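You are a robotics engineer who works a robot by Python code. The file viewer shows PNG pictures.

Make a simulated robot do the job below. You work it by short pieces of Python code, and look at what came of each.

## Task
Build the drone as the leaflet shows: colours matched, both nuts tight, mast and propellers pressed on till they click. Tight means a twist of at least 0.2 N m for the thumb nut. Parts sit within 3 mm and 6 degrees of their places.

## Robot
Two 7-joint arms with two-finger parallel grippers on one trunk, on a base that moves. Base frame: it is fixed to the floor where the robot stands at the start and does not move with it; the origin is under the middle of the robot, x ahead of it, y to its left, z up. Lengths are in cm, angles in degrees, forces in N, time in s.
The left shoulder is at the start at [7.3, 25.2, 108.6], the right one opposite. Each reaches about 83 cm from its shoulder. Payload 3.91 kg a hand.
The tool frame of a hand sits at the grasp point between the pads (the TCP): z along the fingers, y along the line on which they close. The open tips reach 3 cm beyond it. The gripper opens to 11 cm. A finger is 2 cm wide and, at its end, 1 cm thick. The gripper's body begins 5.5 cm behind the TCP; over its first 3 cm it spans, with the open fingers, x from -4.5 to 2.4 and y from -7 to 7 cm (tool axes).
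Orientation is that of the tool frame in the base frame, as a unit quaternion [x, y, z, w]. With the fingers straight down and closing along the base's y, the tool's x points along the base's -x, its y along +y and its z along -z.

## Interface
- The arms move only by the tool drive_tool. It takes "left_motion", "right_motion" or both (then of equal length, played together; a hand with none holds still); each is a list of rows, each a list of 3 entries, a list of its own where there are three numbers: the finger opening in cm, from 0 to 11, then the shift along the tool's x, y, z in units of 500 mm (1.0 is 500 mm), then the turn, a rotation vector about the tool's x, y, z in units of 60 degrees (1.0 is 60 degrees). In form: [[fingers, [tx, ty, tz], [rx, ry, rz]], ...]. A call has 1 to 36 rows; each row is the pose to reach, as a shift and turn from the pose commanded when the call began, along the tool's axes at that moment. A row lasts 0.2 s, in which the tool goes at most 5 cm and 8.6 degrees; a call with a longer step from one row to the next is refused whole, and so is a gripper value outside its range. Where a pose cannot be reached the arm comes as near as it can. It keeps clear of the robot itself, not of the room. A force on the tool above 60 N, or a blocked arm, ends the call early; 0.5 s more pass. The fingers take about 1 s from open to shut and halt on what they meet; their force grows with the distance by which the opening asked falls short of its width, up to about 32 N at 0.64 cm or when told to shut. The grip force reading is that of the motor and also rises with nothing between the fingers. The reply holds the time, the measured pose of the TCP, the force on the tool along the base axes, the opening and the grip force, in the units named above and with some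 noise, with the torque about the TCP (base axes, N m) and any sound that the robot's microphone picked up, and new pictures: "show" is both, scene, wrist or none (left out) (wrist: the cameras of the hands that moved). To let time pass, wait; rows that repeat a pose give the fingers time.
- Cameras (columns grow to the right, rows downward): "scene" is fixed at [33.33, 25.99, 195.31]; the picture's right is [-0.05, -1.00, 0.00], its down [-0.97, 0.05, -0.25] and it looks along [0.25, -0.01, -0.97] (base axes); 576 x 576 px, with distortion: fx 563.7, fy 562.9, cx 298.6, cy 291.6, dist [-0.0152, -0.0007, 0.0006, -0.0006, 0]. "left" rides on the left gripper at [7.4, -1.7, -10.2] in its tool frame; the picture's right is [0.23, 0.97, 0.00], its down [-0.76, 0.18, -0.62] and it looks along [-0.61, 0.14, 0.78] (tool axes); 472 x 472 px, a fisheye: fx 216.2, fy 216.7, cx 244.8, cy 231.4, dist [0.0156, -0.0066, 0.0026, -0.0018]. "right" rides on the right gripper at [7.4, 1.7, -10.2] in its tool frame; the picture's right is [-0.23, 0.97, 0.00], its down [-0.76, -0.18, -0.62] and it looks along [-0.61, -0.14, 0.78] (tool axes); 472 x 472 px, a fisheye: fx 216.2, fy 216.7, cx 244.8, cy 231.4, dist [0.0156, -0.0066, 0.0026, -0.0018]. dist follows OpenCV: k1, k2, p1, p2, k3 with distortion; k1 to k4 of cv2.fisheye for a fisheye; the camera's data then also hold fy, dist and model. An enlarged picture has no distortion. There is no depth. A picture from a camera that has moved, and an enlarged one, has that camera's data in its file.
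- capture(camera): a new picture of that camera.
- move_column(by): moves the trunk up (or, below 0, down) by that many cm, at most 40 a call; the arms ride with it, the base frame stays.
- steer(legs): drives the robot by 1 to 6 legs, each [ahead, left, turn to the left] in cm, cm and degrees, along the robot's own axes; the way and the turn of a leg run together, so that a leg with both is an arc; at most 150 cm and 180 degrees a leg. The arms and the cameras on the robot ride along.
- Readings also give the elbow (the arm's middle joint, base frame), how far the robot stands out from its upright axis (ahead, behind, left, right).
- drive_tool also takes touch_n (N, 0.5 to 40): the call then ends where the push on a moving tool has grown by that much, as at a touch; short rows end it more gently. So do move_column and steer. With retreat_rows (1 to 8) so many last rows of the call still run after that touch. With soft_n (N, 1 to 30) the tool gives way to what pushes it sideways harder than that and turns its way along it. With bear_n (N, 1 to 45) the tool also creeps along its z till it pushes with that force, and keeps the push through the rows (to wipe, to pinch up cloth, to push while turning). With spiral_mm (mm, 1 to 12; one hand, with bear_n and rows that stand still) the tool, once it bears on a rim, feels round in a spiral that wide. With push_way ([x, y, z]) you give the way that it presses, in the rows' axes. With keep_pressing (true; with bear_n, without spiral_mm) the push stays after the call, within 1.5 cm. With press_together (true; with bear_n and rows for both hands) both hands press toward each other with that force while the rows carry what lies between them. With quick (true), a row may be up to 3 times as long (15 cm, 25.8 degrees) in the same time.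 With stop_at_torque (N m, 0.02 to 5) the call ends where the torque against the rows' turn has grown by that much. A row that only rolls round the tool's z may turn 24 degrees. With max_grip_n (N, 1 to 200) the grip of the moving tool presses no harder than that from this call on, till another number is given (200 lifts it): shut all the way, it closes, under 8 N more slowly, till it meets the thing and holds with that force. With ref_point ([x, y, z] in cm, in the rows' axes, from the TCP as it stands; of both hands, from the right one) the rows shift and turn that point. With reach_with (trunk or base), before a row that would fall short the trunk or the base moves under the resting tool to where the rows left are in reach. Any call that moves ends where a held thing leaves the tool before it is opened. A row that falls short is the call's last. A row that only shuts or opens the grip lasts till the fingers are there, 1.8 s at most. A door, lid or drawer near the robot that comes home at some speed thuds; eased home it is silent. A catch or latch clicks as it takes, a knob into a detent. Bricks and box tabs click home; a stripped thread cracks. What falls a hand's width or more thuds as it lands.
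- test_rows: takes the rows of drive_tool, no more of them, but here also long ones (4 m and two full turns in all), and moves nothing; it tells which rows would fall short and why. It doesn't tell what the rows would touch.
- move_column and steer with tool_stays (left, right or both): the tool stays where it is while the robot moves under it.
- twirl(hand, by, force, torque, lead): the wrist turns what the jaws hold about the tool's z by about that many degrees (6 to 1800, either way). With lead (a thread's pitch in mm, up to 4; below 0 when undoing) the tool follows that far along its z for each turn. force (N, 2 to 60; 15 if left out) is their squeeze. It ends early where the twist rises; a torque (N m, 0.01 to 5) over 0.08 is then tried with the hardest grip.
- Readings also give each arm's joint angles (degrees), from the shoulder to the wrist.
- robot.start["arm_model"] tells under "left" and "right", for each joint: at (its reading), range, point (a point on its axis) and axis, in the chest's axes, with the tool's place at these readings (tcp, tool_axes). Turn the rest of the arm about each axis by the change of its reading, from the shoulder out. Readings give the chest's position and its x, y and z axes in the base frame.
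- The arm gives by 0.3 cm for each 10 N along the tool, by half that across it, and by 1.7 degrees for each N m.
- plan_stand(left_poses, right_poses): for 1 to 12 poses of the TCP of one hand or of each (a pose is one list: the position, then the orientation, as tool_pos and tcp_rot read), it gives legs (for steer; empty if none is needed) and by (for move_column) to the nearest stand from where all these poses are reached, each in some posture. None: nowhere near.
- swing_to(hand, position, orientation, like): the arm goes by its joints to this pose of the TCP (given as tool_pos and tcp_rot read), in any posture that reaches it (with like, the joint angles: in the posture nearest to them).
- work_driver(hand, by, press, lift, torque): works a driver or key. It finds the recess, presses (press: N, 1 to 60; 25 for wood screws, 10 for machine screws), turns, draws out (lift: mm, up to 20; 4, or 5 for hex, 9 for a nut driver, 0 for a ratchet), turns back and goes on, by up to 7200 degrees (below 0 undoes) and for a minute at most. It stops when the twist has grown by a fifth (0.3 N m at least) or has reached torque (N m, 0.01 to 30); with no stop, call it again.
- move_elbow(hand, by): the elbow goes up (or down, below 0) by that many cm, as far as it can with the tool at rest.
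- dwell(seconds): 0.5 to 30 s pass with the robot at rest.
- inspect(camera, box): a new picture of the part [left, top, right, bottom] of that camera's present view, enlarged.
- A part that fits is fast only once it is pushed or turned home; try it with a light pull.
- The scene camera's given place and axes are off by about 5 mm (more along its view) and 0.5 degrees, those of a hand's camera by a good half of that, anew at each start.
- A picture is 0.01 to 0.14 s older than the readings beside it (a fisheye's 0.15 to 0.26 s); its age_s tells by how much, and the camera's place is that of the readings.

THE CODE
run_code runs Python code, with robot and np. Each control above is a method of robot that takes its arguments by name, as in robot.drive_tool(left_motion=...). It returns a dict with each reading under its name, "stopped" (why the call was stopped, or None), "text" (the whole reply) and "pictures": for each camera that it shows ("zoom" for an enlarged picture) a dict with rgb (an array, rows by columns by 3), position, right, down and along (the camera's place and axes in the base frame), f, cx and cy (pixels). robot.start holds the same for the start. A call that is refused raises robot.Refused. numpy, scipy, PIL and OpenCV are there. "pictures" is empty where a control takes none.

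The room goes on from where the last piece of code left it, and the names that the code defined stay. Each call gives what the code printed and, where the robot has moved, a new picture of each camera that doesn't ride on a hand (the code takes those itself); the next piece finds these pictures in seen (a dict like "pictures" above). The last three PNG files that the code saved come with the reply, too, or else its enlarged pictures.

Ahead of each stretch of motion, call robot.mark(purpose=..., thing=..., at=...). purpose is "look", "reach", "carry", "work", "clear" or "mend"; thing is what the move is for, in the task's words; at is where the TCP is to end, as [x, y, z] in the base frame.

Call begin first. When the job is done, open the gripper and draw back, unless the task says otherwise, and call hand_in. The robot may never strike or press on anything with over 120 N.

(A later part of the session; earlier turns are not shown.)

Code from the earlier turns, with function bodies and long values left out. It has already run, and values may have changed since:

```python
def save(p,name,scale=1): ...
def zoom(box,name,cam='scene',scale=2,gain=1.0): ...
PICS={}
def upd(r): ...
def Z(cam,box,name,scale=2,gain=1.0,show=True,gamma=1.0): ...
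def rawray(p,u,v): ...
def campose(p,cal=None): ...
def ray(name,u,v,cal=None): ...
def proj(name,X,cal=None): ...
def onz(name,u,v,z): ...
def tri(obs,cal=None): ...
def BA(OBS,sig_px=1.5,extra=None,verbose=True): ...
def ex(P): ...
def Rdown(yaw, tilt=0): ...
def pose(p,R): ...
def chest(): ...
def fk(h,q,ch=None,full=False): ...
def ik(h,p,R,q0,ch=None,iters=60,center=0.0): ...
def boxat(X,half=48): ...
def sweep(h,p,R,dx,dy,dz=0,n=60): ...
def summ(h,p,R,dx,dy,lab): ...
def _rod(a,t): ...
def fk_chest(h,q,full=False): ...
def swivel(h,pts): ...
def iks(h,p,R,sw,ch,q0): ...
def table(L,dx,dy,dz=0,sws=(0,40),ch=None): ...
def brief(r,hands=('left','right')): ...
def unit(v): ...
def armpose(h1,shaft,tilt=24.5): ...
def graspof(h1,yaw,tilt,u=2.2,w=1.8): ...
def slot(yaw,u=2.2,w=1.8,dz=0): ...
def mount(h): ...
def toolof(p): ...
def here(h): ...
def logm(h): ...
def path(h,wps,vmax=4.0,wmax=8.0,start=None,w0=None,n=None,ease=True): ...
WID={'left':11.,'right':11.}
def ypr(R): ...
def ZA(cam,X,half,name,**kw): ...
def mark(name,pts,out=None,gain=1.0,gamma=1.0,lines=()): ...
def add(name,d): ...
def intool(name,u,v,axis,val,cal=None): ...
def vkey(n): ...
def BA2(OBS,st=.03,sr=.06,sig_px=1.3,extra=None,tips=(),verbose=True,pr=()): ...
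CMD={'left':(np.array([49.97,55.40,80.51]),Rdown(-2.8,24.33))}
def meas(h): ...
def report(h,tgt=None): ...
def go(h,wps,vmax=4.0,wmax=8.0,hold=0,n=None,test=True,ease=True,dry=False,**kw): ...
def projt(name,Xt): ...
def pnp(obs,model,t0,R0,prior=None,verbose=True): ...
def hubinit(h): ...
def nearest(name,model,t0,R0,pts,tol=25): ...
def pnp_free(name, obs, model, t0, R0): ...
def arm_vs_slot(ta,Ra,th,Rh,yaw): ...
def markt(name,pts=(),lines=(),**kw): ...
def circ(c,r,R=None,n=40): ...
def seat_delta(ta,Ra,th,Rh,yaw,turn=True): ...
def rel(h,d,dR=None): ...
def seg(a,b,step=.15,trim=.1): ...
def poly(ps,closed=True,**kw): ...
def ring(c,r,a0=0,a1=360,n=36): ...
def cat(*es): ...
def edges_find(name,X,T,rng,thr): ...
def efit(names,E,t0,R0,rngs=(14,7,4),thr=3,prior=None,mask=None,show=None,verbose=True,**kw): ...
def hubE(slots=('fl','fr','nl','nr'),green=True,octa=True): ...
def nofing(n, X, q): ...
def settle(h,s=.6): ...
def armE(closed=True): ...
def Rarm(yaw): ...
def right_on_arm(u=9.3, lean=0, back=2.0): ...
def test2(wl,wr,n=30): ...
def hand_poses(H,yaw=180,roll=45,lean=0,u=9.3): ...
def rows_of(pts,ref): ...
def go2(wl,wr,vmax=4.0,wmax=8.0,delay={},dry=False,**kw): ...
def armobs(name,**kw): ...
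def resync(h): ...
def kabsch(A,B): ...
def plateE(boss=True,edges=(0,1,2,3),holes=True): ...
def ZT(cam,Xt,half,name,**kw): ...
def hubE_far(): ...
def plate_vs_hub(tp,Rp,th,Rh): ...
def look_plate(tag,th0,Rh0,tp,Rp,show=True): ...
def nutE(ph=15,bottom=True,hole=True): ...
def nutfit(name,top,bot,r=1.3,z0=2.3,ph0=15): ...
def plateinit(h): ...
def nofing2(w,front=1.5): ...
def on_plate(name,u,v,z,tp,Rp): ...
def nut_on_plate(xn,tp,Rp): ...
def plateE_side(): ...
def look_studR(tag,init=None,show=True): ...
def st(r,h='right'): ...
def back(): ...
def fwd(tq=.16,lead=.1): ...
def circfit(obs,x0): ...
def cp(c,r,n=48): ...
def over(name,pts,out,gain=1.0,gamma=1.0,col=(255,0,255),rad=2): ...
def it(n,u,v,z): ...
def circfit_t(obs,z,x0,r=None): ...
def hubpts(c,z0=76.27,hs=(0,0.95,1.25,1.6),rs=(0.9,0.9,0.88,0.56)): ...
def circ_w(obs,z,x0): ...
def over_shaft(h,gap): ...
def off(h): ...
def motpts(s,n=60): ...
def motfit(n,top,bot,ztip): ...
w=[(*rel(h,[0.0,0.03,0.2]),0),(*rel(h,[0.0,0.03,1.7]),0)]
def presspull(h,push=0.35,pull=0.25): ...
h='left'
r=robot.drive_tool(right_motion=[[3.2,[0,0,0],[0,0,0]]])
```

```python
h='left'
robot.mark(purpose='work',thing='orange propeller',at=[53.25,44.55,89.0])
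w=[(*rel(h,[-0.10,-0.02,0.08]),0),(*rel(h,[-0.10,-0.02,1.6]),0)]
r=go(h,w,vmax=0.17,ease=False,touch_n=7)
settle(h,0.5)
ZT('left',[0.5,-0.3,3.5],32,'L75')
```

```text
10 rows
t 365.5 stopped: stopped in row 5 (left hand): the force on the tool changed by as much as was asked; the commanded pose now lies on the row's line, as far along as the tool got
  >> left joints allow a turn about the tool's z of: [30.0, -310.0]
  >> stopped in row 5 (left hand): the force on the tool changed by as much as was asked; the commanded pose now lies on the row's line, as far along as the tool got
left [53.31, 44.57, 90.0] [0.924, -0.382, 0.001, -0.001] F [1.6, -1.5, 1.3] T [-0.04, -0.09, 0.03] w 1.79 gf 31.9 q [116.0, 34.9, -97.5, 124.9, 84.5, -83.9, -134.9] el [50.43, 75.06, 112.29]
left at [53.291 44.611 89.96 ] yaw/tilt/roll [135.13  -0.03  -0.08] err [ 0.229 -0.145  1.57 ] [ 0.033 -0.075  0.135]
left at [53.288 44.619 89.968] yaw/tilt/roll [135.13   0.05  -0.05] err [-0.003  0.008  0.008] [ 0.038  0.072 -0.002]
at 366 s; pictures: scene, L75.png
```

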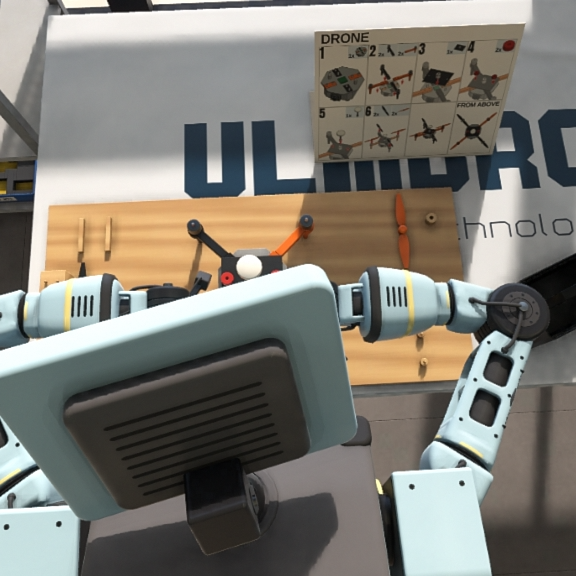

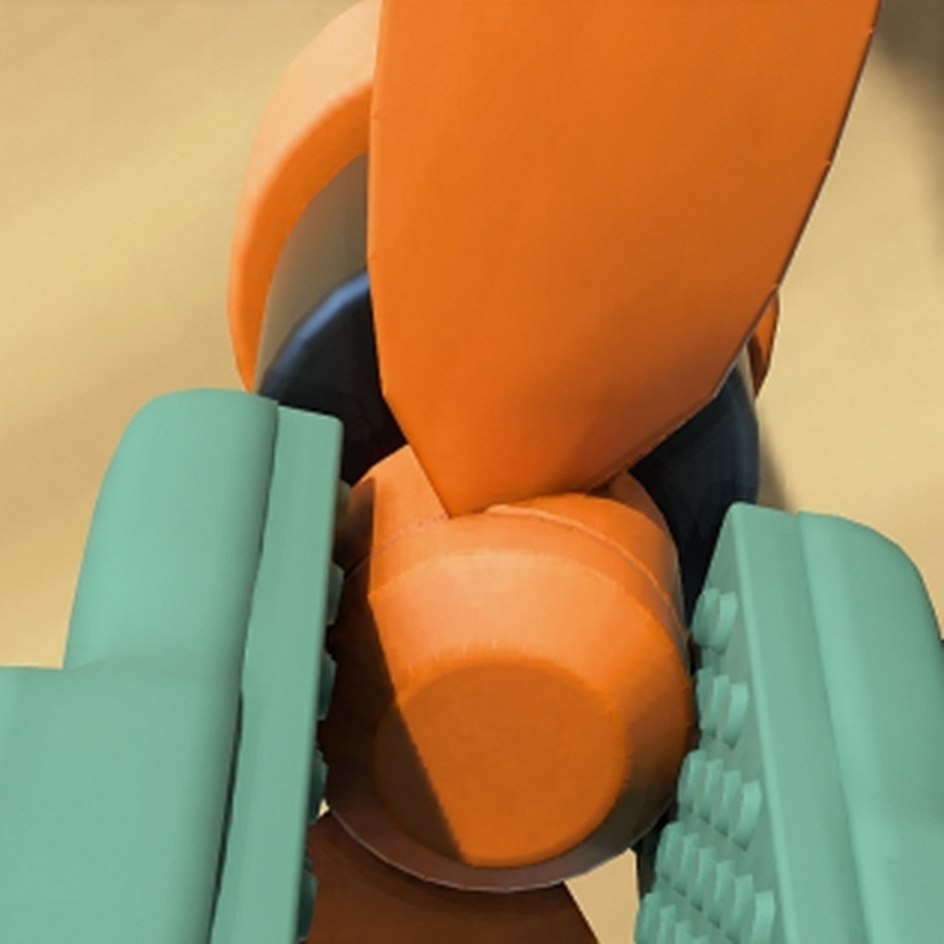

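```python
for zt in (3.2,3.3,3.4): print('L',zt,motfit('L75',[(368,266),(310,314),(759,470)],[(367,153),(310,205),(272,280)],zt))
print('seated R73',[motfit('R73',[(543,335),(610,372),(153,505)],[(549,202),(620,253),(665,330)],zt) for zt in (2.45,2.55,2.65)])
print(r['left_torque'] if 'left_torque' in r else [k for k in r])
```

```text
L 3.2 (array([ 0.196, -0.041]), array([ 0.037,  0.006, -0.029, -0.014, -0.02 , -0.029]))
L 3.3 (array([ 0.164, -0.031]), array([ 0.033,  0.005, -0.024, -0.015, -0.018, -0.022]))
L 3.4 (array([ 0.131, -0.022]), array([ 0.029,  0.004, -0.018, -0.015, -0.015, -0.015]))
seated R73 [(array([ 0.104, -0.006]), array([ 0.005,  0.005, -0.006, -0.005,  0.004, -0.012])), (array([ 0.068, -0.014]), array([-0.   ,  0.003, -0.001, -0.005,  0.007, -0.006])), (array([ 0.032, -0.021]), array([-0.005,  0.001,  0.004, -0.005,  0.01 , -0.   ]))]
['stopped', 'text', 't', 'left_tool_pos', 'left_tcp_rot', 'left_ft_force', 'left_ft_torque', 'left_width', 'left_finger_force', 'left_joint angles', 'left_elbow', 'right_tool_pos', 'right_tcp_rot', 'right_ft_force', 'right_ft_torque', 'right_width', 'right_finger_force', 'right_joint angles', 'right_elbow', "left joints allow a turn about the tool's z of", 'trunk travel left (down, up)', 'robot x, y, heading', 'stands out', 'chest position', 'chest axes', 'stopped in row 5 (left hand)', 'pictures']
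at 366 s; pictures: none, as the robot has not moved
```

```python
w=[(*rel(h,[0.11,-0.01,-0.03]),0),(*rel(h,[0.11,-0.01,1.3]),0)]
r=go(h,w,vmax=0.15,ease=False,touch_n=7)
settle(h,0.5)
ZT('left',[0.5,-0.3,3.5],32,'L76')
```

```text
10 rows
t 368.7 stopped: stopped in row 10 (left hand): the force on the tool changed by as much as was asked; the commanded pose now lies on the row's line, as far along as the tool got
  >> left joints allow a turn about the tool's z of: [30.0, -310.0]
  >> heard: snap
  >> stopped in row 10 (left hand): the force on the tool changed by as much as was asked; the commanded pose now lies on the row's line, as far along as the tool got
left [53.45, 44.56, 89.14] [0.924, -0.382, 0.0, 0.001] F [1.0, -0.5, 1.0] T [-0.04, -0.02, 0.0] w 1.79 gf 31.5 q [115.1, 34.7, -97.9, 124.4, 83.5, -83.4, -135.1] el [50.25, 74.95, 111.89]
left at [53.4   44.566 89.229] yaw/tilt/roll [135.11  -0.     0.1 ] err [0.022 0.025 0.569] [-0.102  0.144 -0.029]
left at [53.401 44.573 89.227] yaw/tilt/roll [135.16  -0.16   0.07] err [ 0.001  0.007 -0.002] [-0.09  -0.137  0.049]
at 369 s; pictures: scene, L76.png
```

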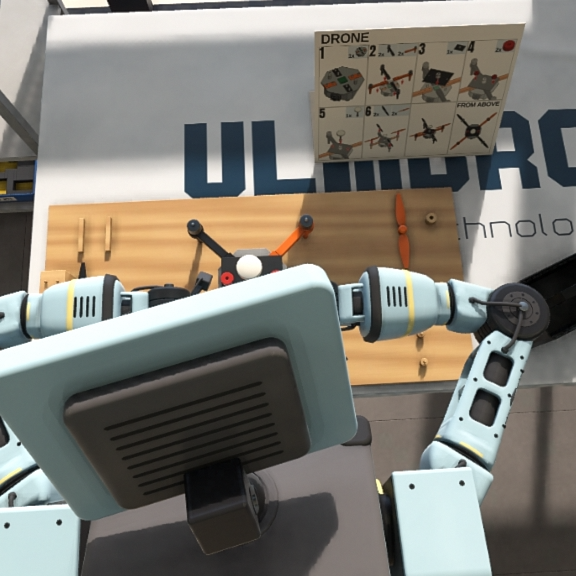

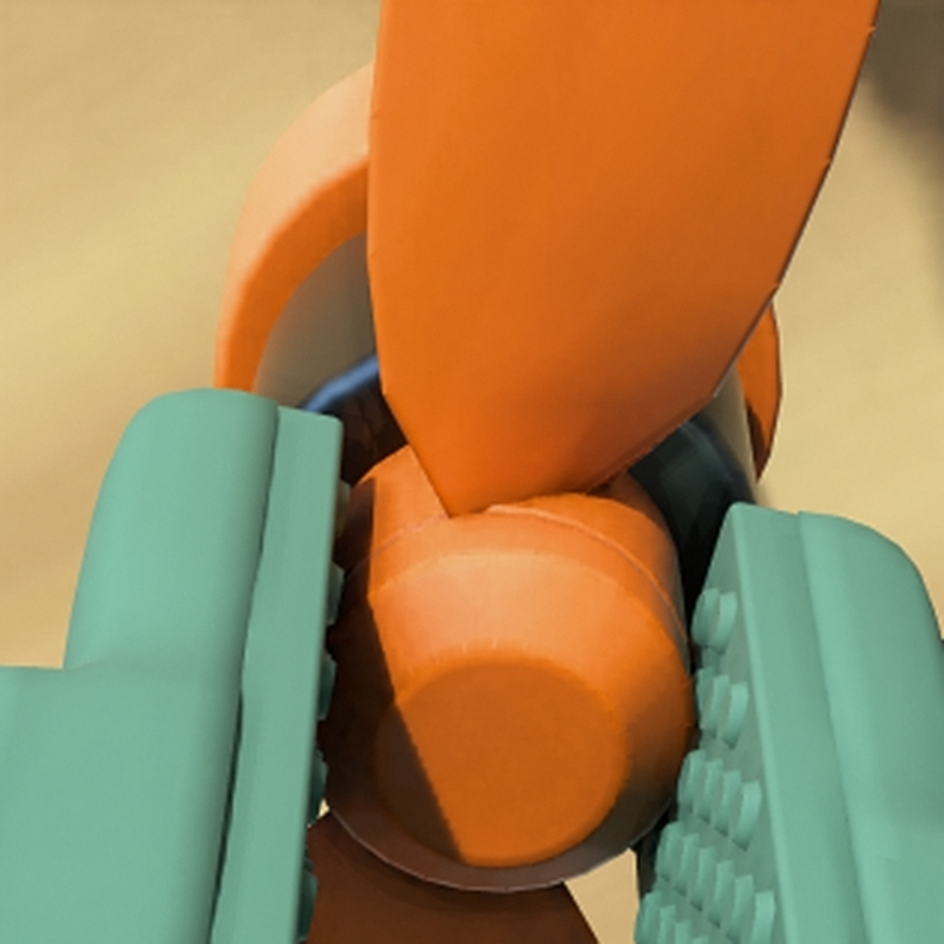

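```python
presspull('left')
robot.mark(purpose='clear',thing='orange propeller',at=[53.4,44.57,93.5])
r=robot.drive_tool(left_motion=[[3.2,[0,0,0],[0,0,0]]]); upd(r); brief(r,['left']); WID['left']=3.2
ZT('left',[0.5,-0.3,3.0],45,'L77')
print('seated L76',[motfit('L76',[(376,351),(320,386),(752,500)],[(367,232),(310,273),(268,345)],zt) for zt in (2.45,2.55,2.65)])
```

```text
5 rows
t 370.2 stopped: None
  >> left_mean force: [1.86, -1.12, 10.11]
  >> right_mean force: [-0.29, -0.48, 0.63]
  >> left joints allow a turn about the tool's z of: [30.0, -310.0]
left [53.44, 44.57, 89.13] [0.924, -0.381, 0.002, 0.0] F [2.1, -1.8, 9.2] T [-0.02, 0.0, 0.03] w 1.79 gf 31.6 q [115.0, 34.9, -97.9, 124.5, 83.3, -83.3, -135.1] el [50.25, 74.95, 111.89]
left at [53.362 44.56  89.15 ] yaw/tilt/roll [135.13  -0.2    0.03] err [-0.037 -0.005  0.271] [-0.096 -0.188  0.025]
7 rows
t 371.7 stopped: None
  >> left_mean force: [1.01, -2.72, -2.97]
  >> right_mean force: [-0.38, -0.28, 0.4]
  >> left joints allow a turn about the tool's z of: [30.0, -310.0]
left [53.45, 44.58, 89.14] [0.924, -0.381, 0.001, 0.002] F [0.8, -2.0, -2.6] T [-0.05, -0.04, -0.02] w 1.79 gf 31.5 q [115.0, 34.9, -97.8, 124.5, 83.5, -83.3, -135.2] el [50.25, 74.95, 111.89]
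left at [53.358 44.53  89.18 ] yaw/tilt/roll [135.13  -0.12   0.16] err [-0.042 -0.036 -0.299] [-0.126 -0.039  0.024]
t 372.3 stopped: None
  >> left_mean force: [-0.13, -1.05, -0.85]
  >> right_mean force: [-0.24, -0.47, 0.23]
  >> left joints allow a turn about the tool's z of: [30.0, -310.0]
left [53.43, 44.59, 89.13] [0.924, -0.382, -0.001, -0.002] F [-0.1, -0.4, 0.1] T [0.01, 0.0, 0.02] w 3.2 gf 0.0 q [115.2, 34.6, -97.8, 124.4, 83.7, -83.8, -135.1] el [50.46, 74.73, 112.11]
seated L76 [(array([ 0.046, -0.022]), array([ 0.035,  0.023, -0.021, -0.029, -0.01 , -0.028])), (array([ 0.008, -0.013]), array([ 0.031,  0.02 , -0.017, -0.028, -0.008, -0.023])), (array([-0.03 , -0.004]), array([ 0.027,  0.018, -0.013, -0.028, -0.005, -0.017]))]
at 372 s; pictures: scene, L77.png
```

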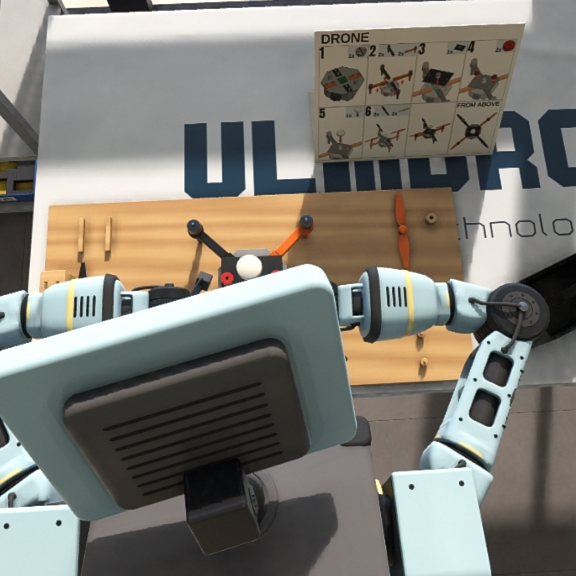

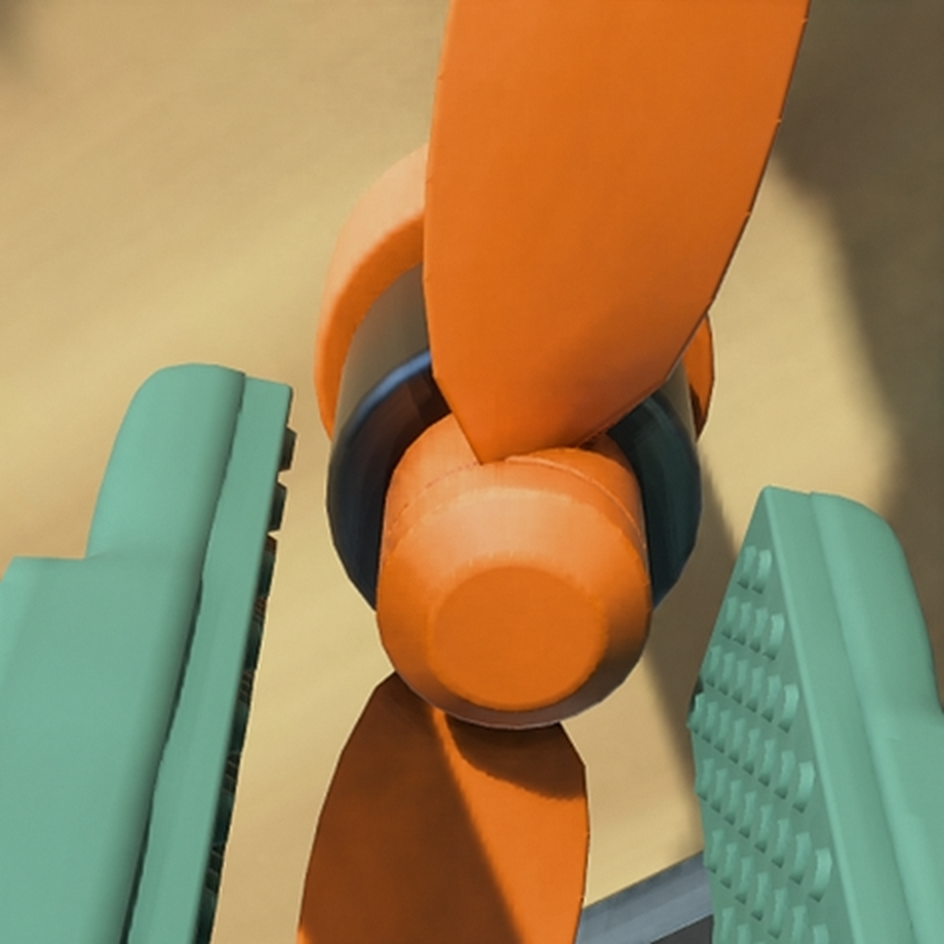

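```python
# blade corner heights from mirrored geometry: triangulate in the right hand's views
for nm,obs in [('left corner',[('R69',284,266),('R68',313,288),('R60b',378,312)]),('right corner',[('R69',533,257),('R68',505,270),('R60b',579,335)]),
               ('root right',[('R69',489,348),('R68',471,347),('R60b',519,428)]),('rear left',[('R69',390,680),('R68',399,627),('R60b',420,669)]),('rear right',[('R69',609,584),('R68',572,556),('R60b',654,652)]),('top',[('R69',458,534),('R68',450,490),('R60b',457,572)])]:
    print(nm,tri(obs))
# finger profile: near face at tool x=+1
for u,v in [(279,278),(238,266),(180,259),(130,283),(82,456),(8,455)]:
    print((u,v),np.array(intool('L69',u,v,0,1.0)).round(2))
# rack
print('rack top corner',tri([('L67b',604,279),('S67b',402,216)]),'foot',tri([('L67b',739,384),('S67b',526,311)]))
print('foot L',onz('L67b',739,384,76.27),onz('L67b',0,820,76.27),'top L',onz('L67b',604,279,82.15),onz('L67b',0,656,82.15))
print('tips',onz('L67b',901,388,77.05),onz('L67b',920,441,77.05),onz('L67b',232,766,77.05),onz('L67b',264,808,77.05))
print('hub',onz('L67b',533,602,77.87))
```

```text
left corner (array([72.446,  5.45 , 76.945]), [0.07, 0.02, 0.09])
right corner (array([72.292,  3.946, 76.995]), [0.03, 0.04, 0.07])
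root right (array([71.927,  4.283, 77.559]), [0.06, 0.01, 0.06])
rear left (array([69.535,  5.476, 77.361]), [0.05, 0.02, 0.05])
rear right (array([69.555,  3.887, 76.783]), [0.08, 0.02, 0.09])
top (array([71.029,  4.671, 78.144]), [0.07, 0.01, 0.08])
(279, 278) [ 1.   -1.55  3.02]
(238, 266) [ 1.   -1.83  3.06]
(180, 259) [ 1.   -2.22  2.99]
(130, 283) [ 1.   -2.49  2.49]
(82, 456) [ 1.   -2.48  0.28]
(8, 455) [ 1.   -2.87  0.13]
rack top corner (array([69.353, 71.421, 82.613]), [0.04, 0.04]) foot (array([69.353, 71.505, 76.631]), [0.05, 0.05])
foot L [69.279 71.56  76.27 ] [48.256 71.486 76.27 ] top L [69.232 71.535 82.15 ] [55.236 71.506 82.15 ]
tips [72.518 70.239 77.05 ] [72.506 69.494 77.05 ] [54.857 70.228 77.05 ] [54.927 69.426 77.05 ]
hub [63.661 69.944 77.87 ]
at 372 s; pictures: none, as the robot has not moved
```

```python
save(robot.start['pictures']['scene'],'s0.png',2)
resync('left'); resync('right')
pl,Rl=CMD['left'][:2]; pr,Rr=CMD['right'][:2]
wl=[(pl+[0,0,4.0],Rl,3.2),(np.array([55.5,49,94.5]),Rdown(-200),3.2),(np.array([60,58,93.]),Rdown(-140),3.2),(np.array([63.2,64.5,87.5]),Rdown(-98),3.0),(np.array([63.66,66.0,84.5]),Rdown(-90),3.0)]
wr=[(pr+[0,0,4.0],Rr,3.2),(np.array([58,16,94.5]),Rdown(-145),3.2),(np.array([73,2,91.]),Rdown(-175),3.2),(np.array([76.75,-0.66,86.]),Rdown(-180),3.2),(np.array([76.75,-0.66,83.5]),Rdown(-180),3.2)]
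go2(wl,wr,vmax=3.2,dry=True)
print(Rdown(-90).as_matrix().round(2))
```

```text
NOT MOVED: 20 every row is in reach
[[-0.  1.  0.]
 [ 1.  0.  0.]
 [ 0.  0. -1.]]
at 372 s; pictures: scene, s0.png
```

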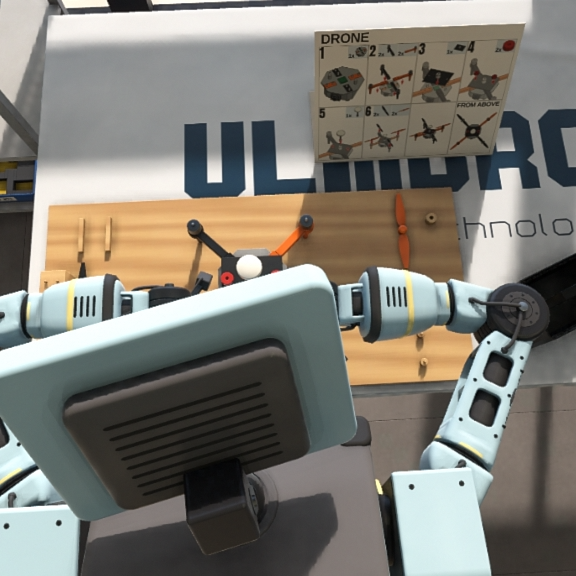

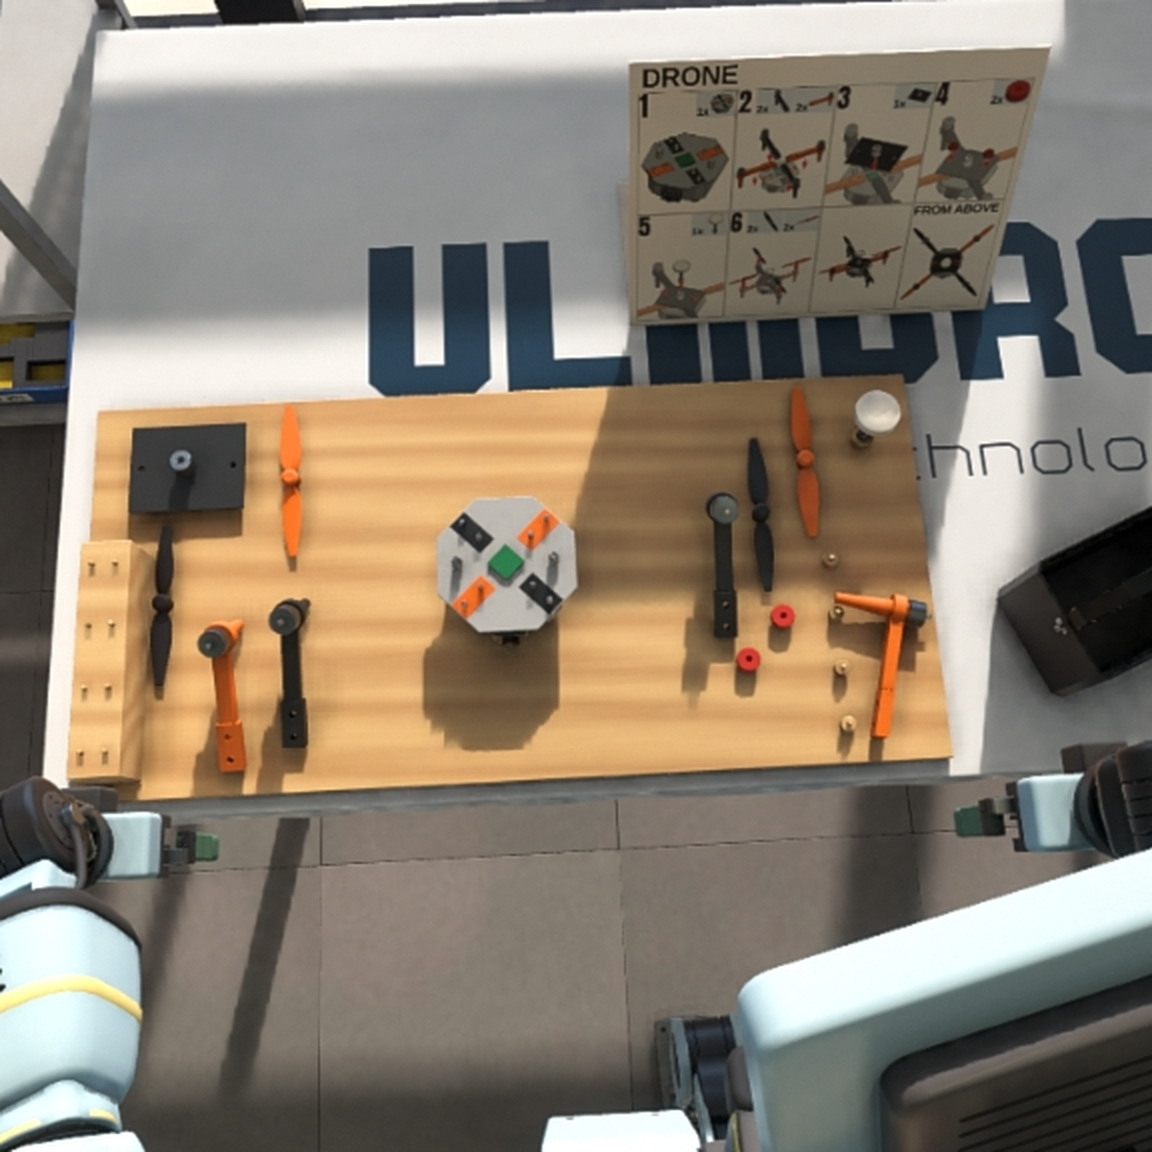

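```python
robot.mark(purpose='reach',thing='orange propeller (right hand) and black propeller (left hand)',at=[76.75,-0.66,79.55])
r=go2(wl,wr,vmax=3.2)
settle('right',0.6); print(meas('left')[0],ypr(meas('left')[1]))
ZT('right',[0,0,5.5],45,'R78',gain=1.1)
ZA('left',[63.66,69.94,77.2],45,'L78',gain=1.1,gamma=0.8)
here('left'); save(PICS['left'],'l.png',2)
```

```text
20 rows
t 376.9 stopped: None
  >> left joints allow a turn about the tool's z of: [120.0, -210.0]
  >> right joints allow a turn about the tool's z of: [150.0, -190.0]
left [63.75, 66.13, 84.53] [0.708, 0.707, 0.0, 0.0] F [1.3, 0.0, 0.0] T [-0.01, 0.01, 0.02] w 3.01 gf 0.0 q [110.7, 59.1, -98.4, 104.3, 83.2, -77.3, -44.1] el [40.46, 85.43, 110.56]
right [76.75, -0.83, 83.46] [1.0, -0.001, 0.001, -0.002] F [0.1, 0.5, 0.4] T [-0.01, -0.01, -0.01] w 3.2 gf 0.0 q [101.7, 41.3, -81.9, 67.4, -99.7, 83.3, 26.2] el [47.87, -11.55, 106.41]
left at [63.763 66.082 84.566] yaw/tilt/roll [-90.06   0.12   0.01] err [0.103 0.082 0.066] [-0.123 -0.013 -0.06 ]
right at [76.702 -0.799 83.519] yaw/tilt/roll [179.91  -0.12  -0.21] err [-0.048 -0.139  0.019] [ 0.213 -0.124 -0.095]
right at [76.72  -0.77  83.537] yaw/tilt/roll [179.91  -0.14  -0.22] err [-0.03  -0.11   0.037] [ 0.216 -0.14  -0.086]
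[63.747 66.064 84.547] [-90.08   0.13  -0.  ]
at 377 s; pictures: scene, R78.png, L78.png, l.png
```

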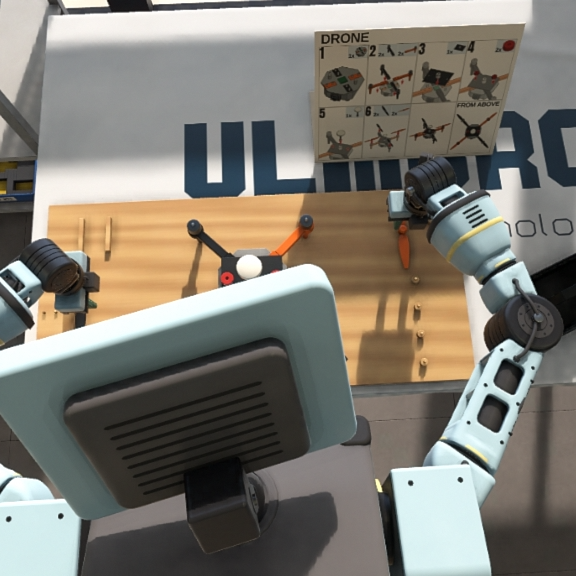

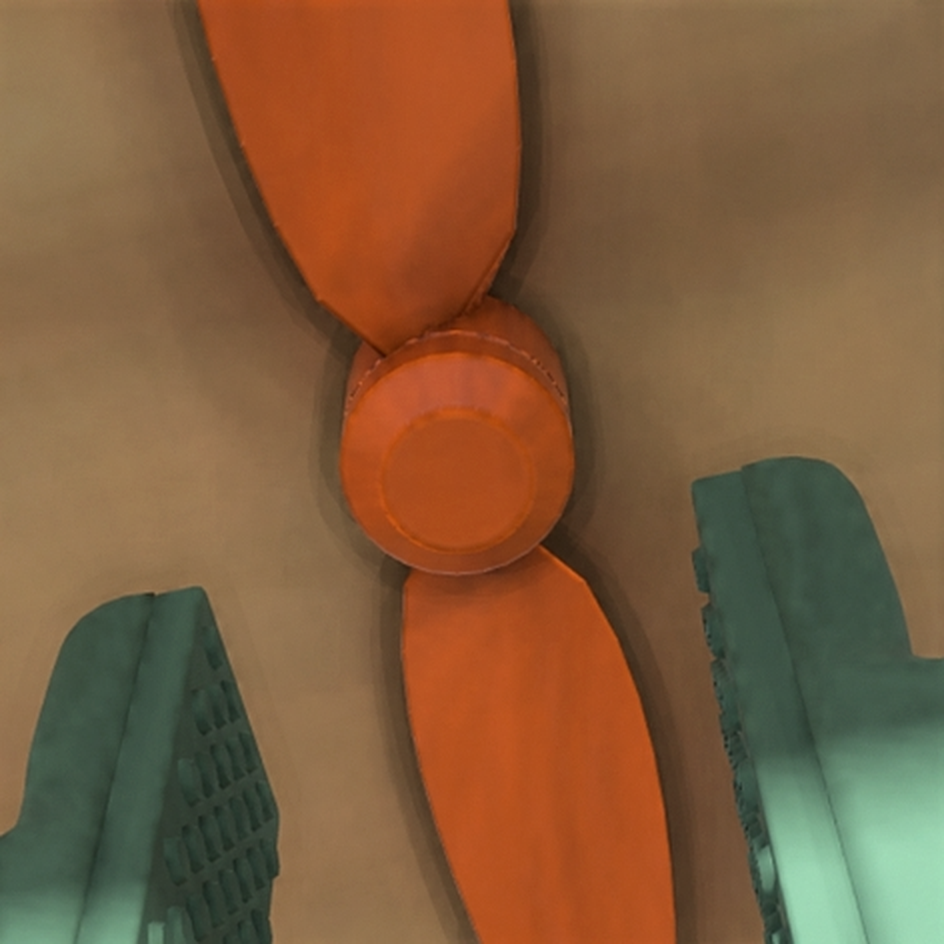

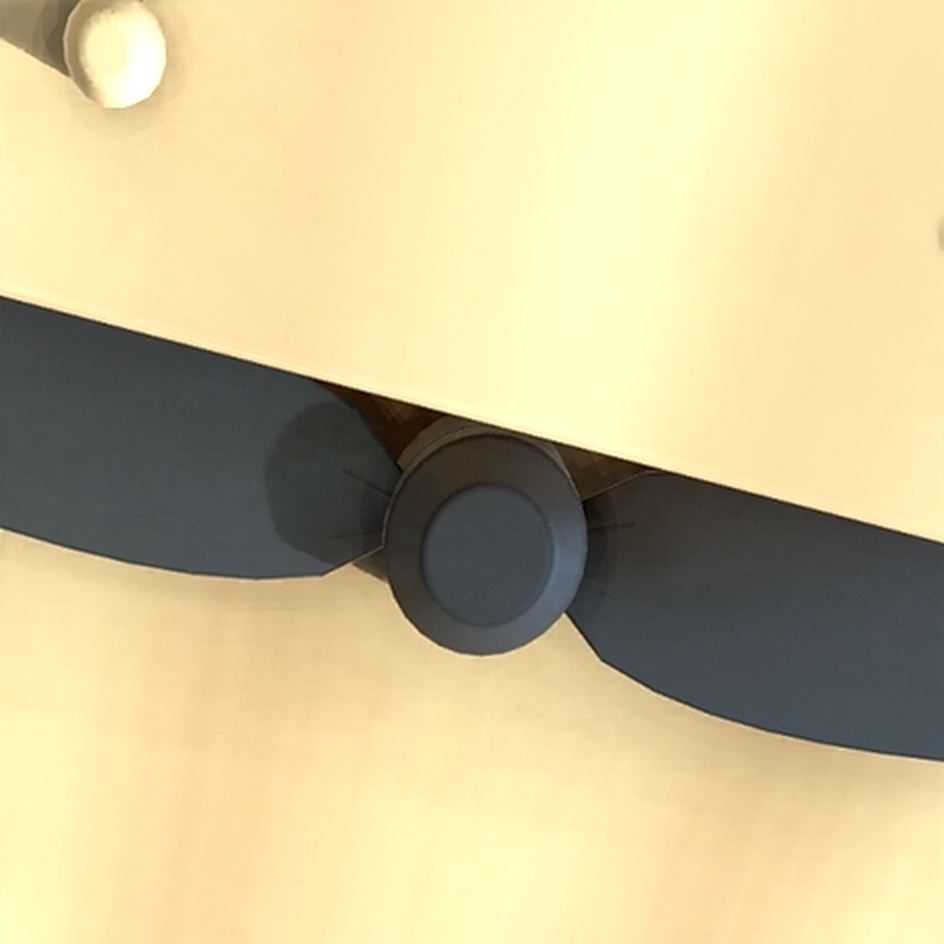

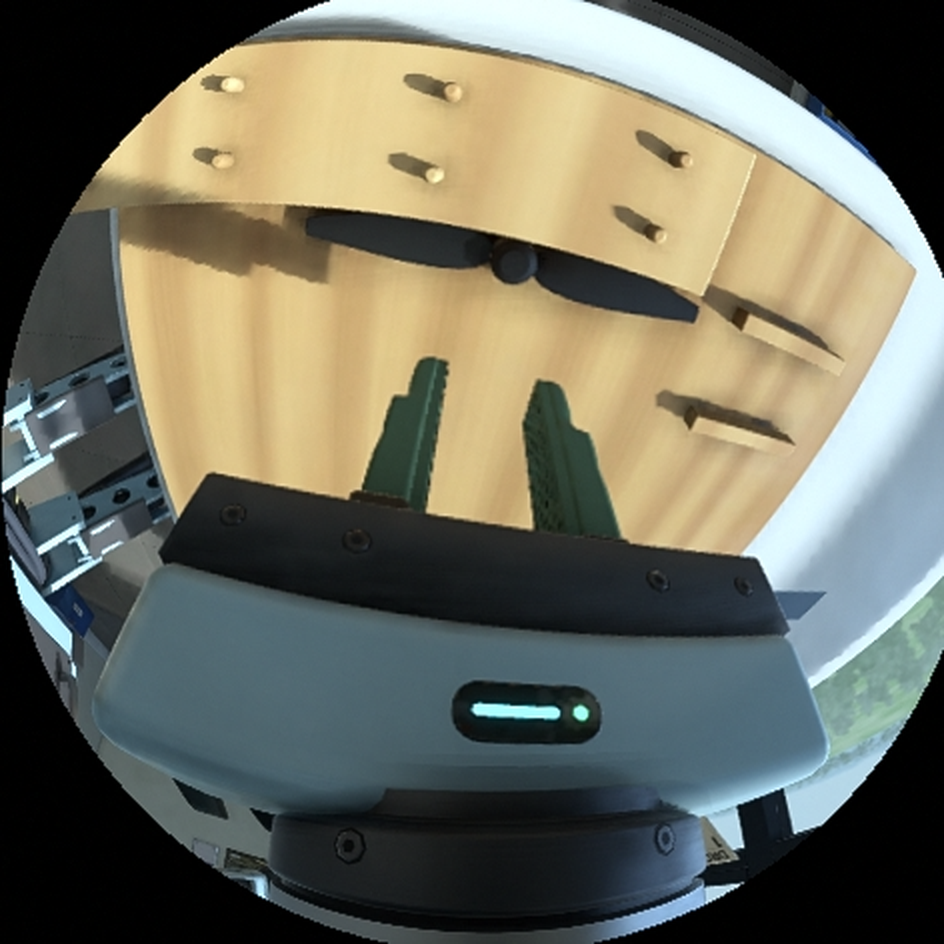

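```python
pl,Rl=meas('left')[:2]; pr,Rr=meas('right')[:2]
hl=pl+Rl.apply(it('L78',487,554,pl[2]-77.87)); hr=pr+Rr.apply(it('R78',457,479,pr[2]-77.87))
print('hubs',hl,hr)
print('rack edge',pl+Rl.apply(it('L78',0,297,pl[2]-82.15)),pl+Rl.apply(it('L78',943,541,pl[2]-82.15)))
print('hub width',np.linalg.norm(it('L78',382,541,pl[2]-77.3)-it('L78',588,543,pl[2]-77.3)),np.linalg.norm(it('R78',339,460,pr[2]-77.3)-it('R78',575,460,pr[2]-77.3)))
resync('left'); resync('right')
tr=np.array([hr[0],hr[1],79.6]); tl=np.array([hl[0],hl[1]-0.1,81.3])
wr=[(tr+[0,0,1.5],Rdown(-180),3.0),(tr,Rdown(-180),2.8)]
wl=[(tl+[0,-0.9,0.9],Rdown(-90),2.8),(tl,Rdown(-90),2.6)]
r=go2(wl,wr,vmax=1.1)
settle('left',0.6); print(meas('right')[0],ypr(meas('right')[1]))
ZT('right',[0,0,2.5],45,'R79',gain=1.1)
ZT('left',[0,0,2.5],55,'L79',gain=1.1,gamma=0.8)
ZA('scene',[63.7,69.9,79],25,'S79',gain=1.2,gamma=0.8)
```

```text
hubs [63.888 70.048 77.861] [76.881 -0.679 77.871]
rack edge [60.06  71.663 82.137] [66.429 71.696 82.137]
hub width 1.9326937476523163 1.9287341489537015
7 rows
t 379.3 stopped: None
  >> left joints allow a turn about the tool's z of: [120.0, -220.0]
  >> right joints allow a turn about the tool's z of: [150.0, -190.0]
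left [63.73, 69.75, 81.23] [0.708, 0.706, -0.001, 0.0] F [0.4, -0.2, -0.3] T [-0.01, -0.01, -0.01] w 2.61 gf 0.1 q [108.1, 61.5, -100.8, 100.1, 82.4, -72.3, -50.3] el [39.28, 86.02, 109.72]
right [76.92, -0.71, 79.52] [1.0, 0.0, -0.003, 0.001] F [-0.2, 0.1, 0.1] T [-0.01, -0.01, 0.07] w 2.81 gf 0.0 q [98.4, 38.5, -82.8, 62.6, -101.0, 79.8, 24.6] el [48.3, -10.69, 104.9]
left at [63.672 69.761 81.269] yaw/tilt/roll [-90.13   0.19  -0.06] err [-0.216 -0.187 -0.031] [-0.19   0.064 -0.133]
right at [76.863 -0.669 79.475] yaw/tilt/roll [-179.97    0.4     0.21] err [-0.018  0.01  -0.125] [-0.213  0.397  0.032]
left at [63.659 69.762 81.269] yaw/tilt/roll [-90.13   0.19  -0.06] err [-0.229 -0.186 -0.031] [-0.188  0.06  -0.127]
[76.882 -0.639 79.652] [-179.97    0.4     0.22]
at 380 s; pictures: scene, R79.png, L79.png, S79.png
```

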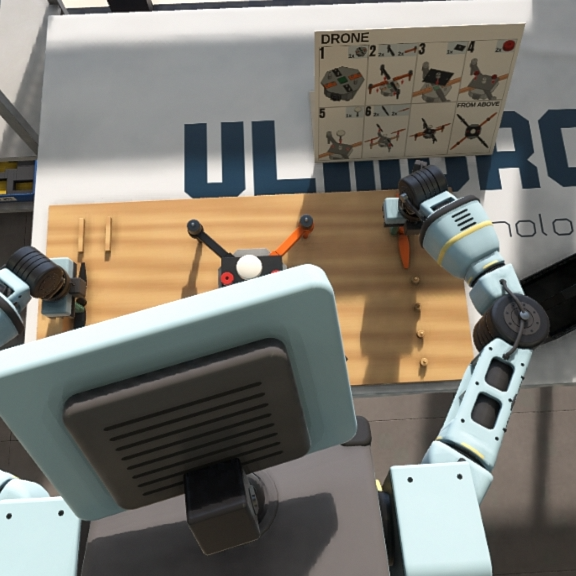

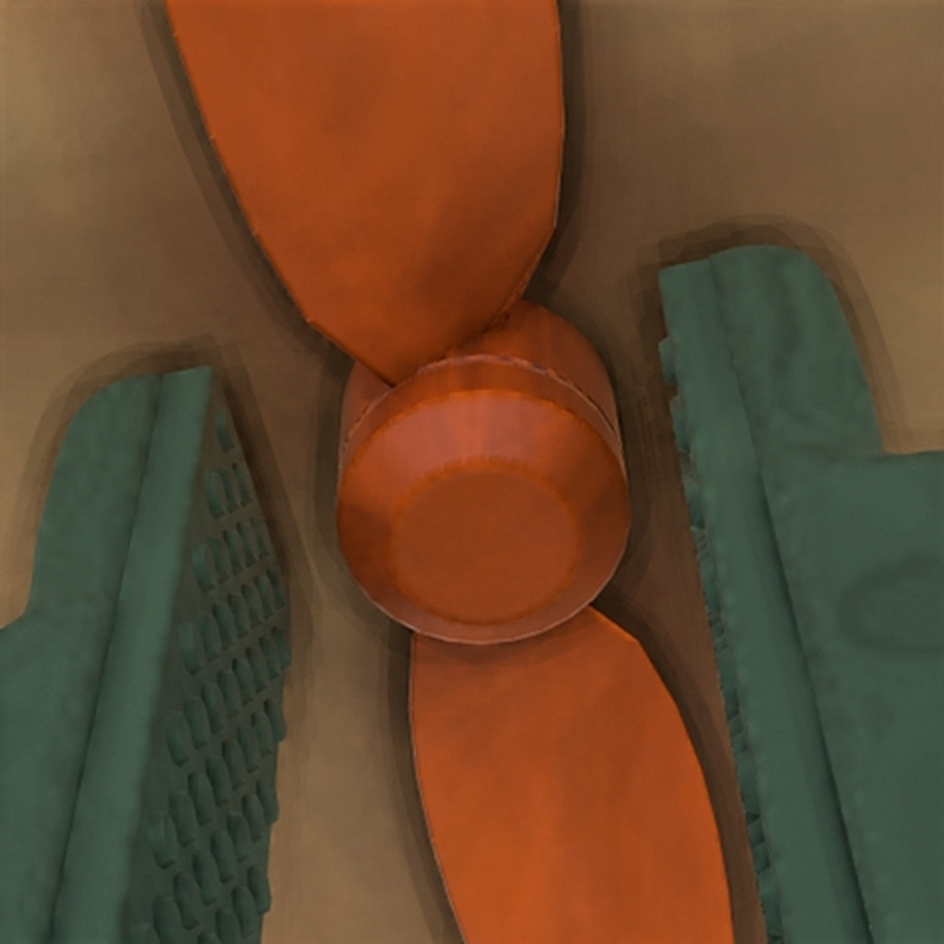

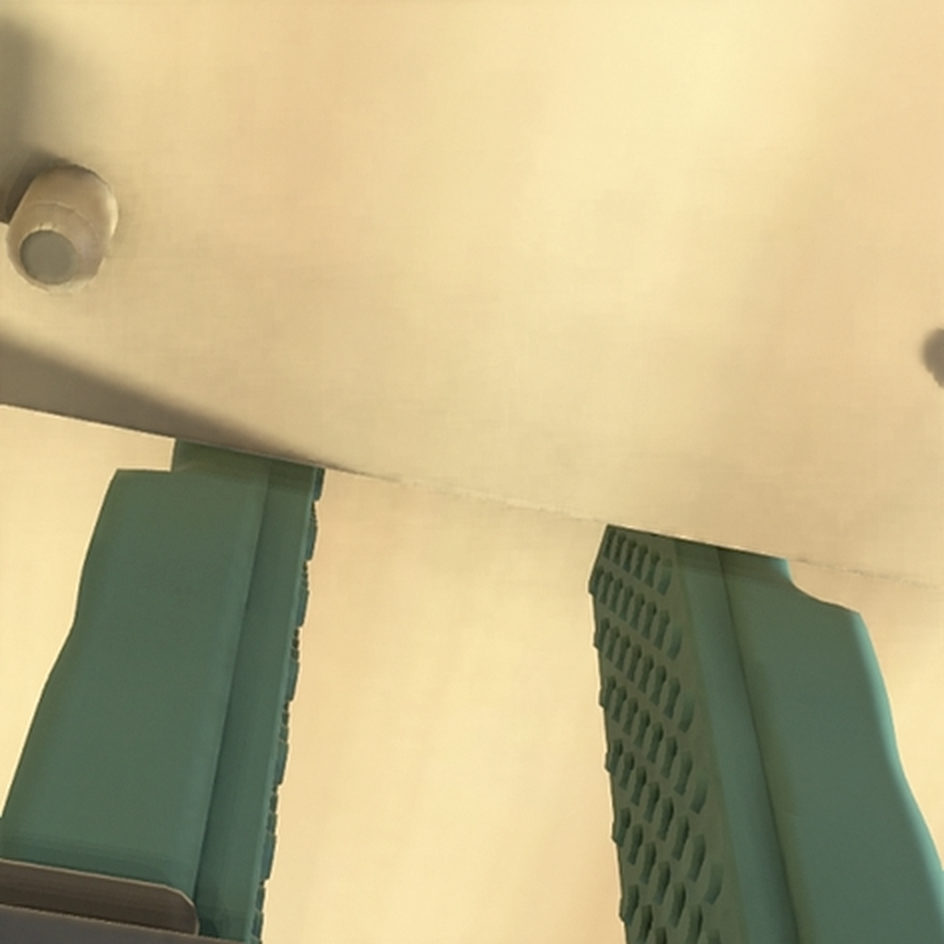

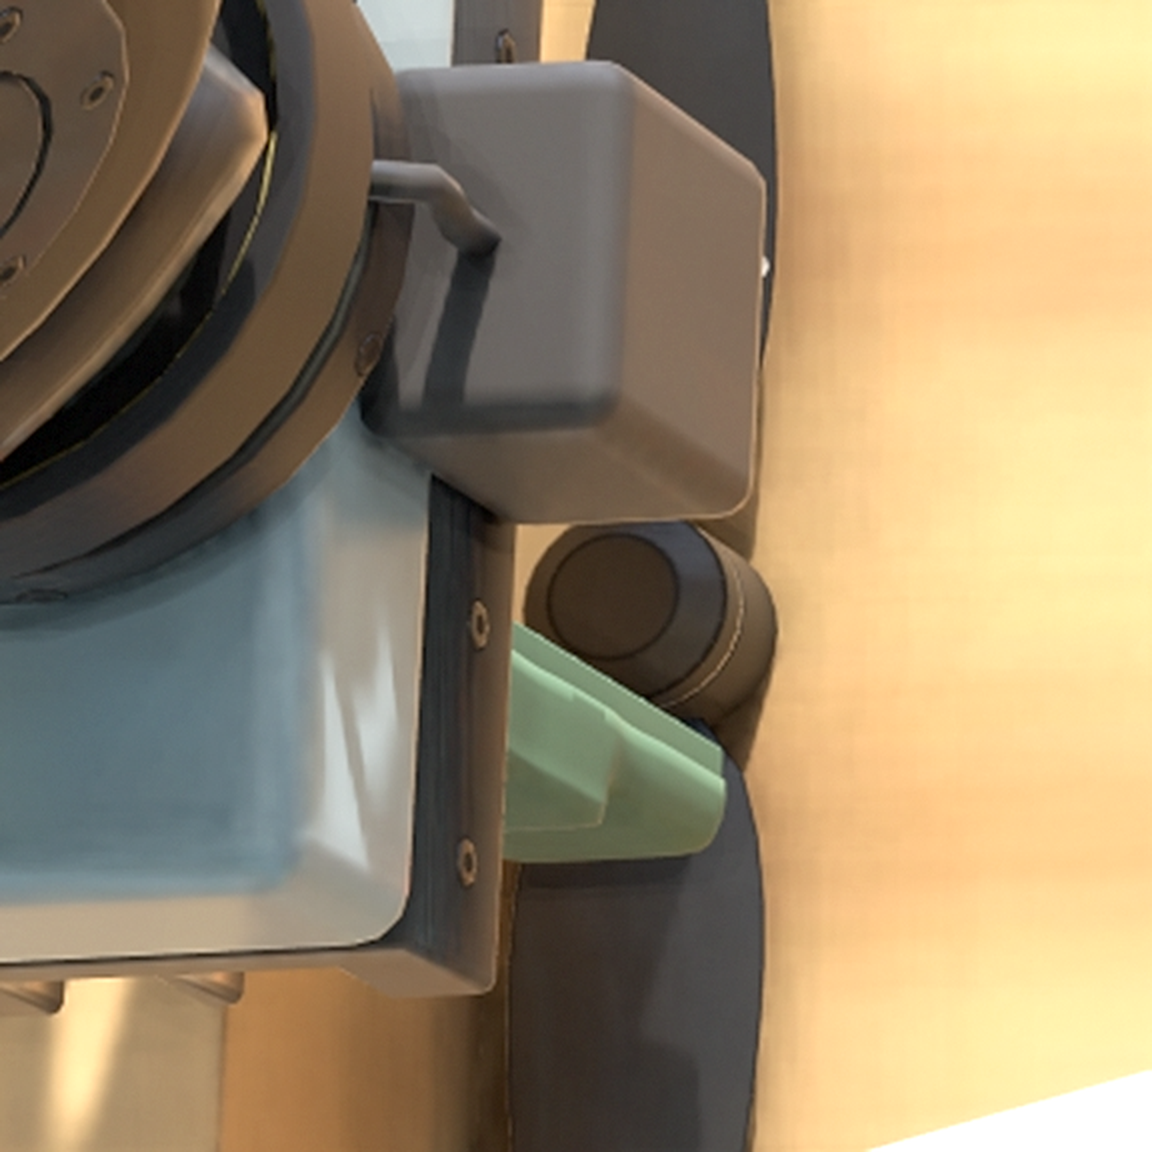

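```python
pl,Rl=meas('left')[:2]
a=onz('S79',613,595,77.87); b=onz('S79',722,747,78.27); print(a,b,'hub - TCP (scene)',a[:2]-(b[:2]+[1.305,1.0]))
print('rack edge',pl+Rl.apply(it('L79',0,405,pl[2]-82.15)),pl+Rl.apply(it('L79',943,584,pl[2]-82.15)))
pl0=np.array([63.747,66.064,84.547])
print('pin',pl+Rl.apply(it('L79',46,257,pl[2]-83.3)), onz('L78',113,50,83.3),onz('L79',46,257,83.3),onz('L78',487,554,77.87))
print('right hub',it('R79',487,545,79.6-77.87),meas('right')[0])
```

```text
[63.842 70.016 77.87 ] [62.247 68.801 78.27 ] hub - TCP (scene) [0.29  0.216]
rack edge [60.273 71.682 82.147] [66.401 71.744 82.141]
pin [60.662 73.25  83.292] [60.741 73.032 83.3  ] [60.594 73.253 83.3  ] [63.907 69.983 77.87 ]
right hub [-0.003  0.126  1.73 ] [76.882 -0.639 79.652]
at 380 s; pictures: none, as the robot has not moved
```

```python
h='left'
robot.mark(purpose='reach',thing='black propeller',at=[63.9,70.0,80.2])
p=CMD[h][0]; R=CMD[h][1]
w=[(p+[0.22,0.22,-0.3],R,2.6),(p+[0.22,0.22,-1.5],R,2.6)]
r=go(h,w,vmax=0.15,ease=False,touch_n=2)
settle(h,0.5)
ZA('scene',[63.7,69.9,79],20,'S80',gain=1.2,gamma=0.8)
```

```text
11 rows
t 382.3 stopped: stopped in row 10 (left hand): the force on the tool changed by as much as was asked; the commanded pose now lies on the row's line, as far along as the tool got
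  >> left joints allow a turn about the tool's z of: [120.0, -220.0]
  >> stopped in row 10 (left hand): the force on the tool changed by as much as was asked; the commanded pose now lies on the row's line, as far along as the tool got
left [64.01, 69.94, 80.17] [0.708, 0.706, -0.001, 0.0] F [0.1, -0.1, 0.2] T [0.0, -0.04, -0.02] w 2.61 gf 0.1 q [106.8, 60.7, -100.8, 98.5, 82.0, -71.3, -50.9] el [39.82, 85.84, 110.15]
left at [64.038 69.873 80.174] yaw/tilt/roll [-90.1    0.13  -0.11] err [-0.07  -0.295  0.374] [-0.129  0.112 -0.101]
left at [64.043 69.873 80.174] yaw/tilt/roll [-90.1    0.13  -0.11] err [ 0.005  0.    -0.   ] [ 0.001 -0.003 -0.002]
at 383 s; pictures: scene, S80.png
```

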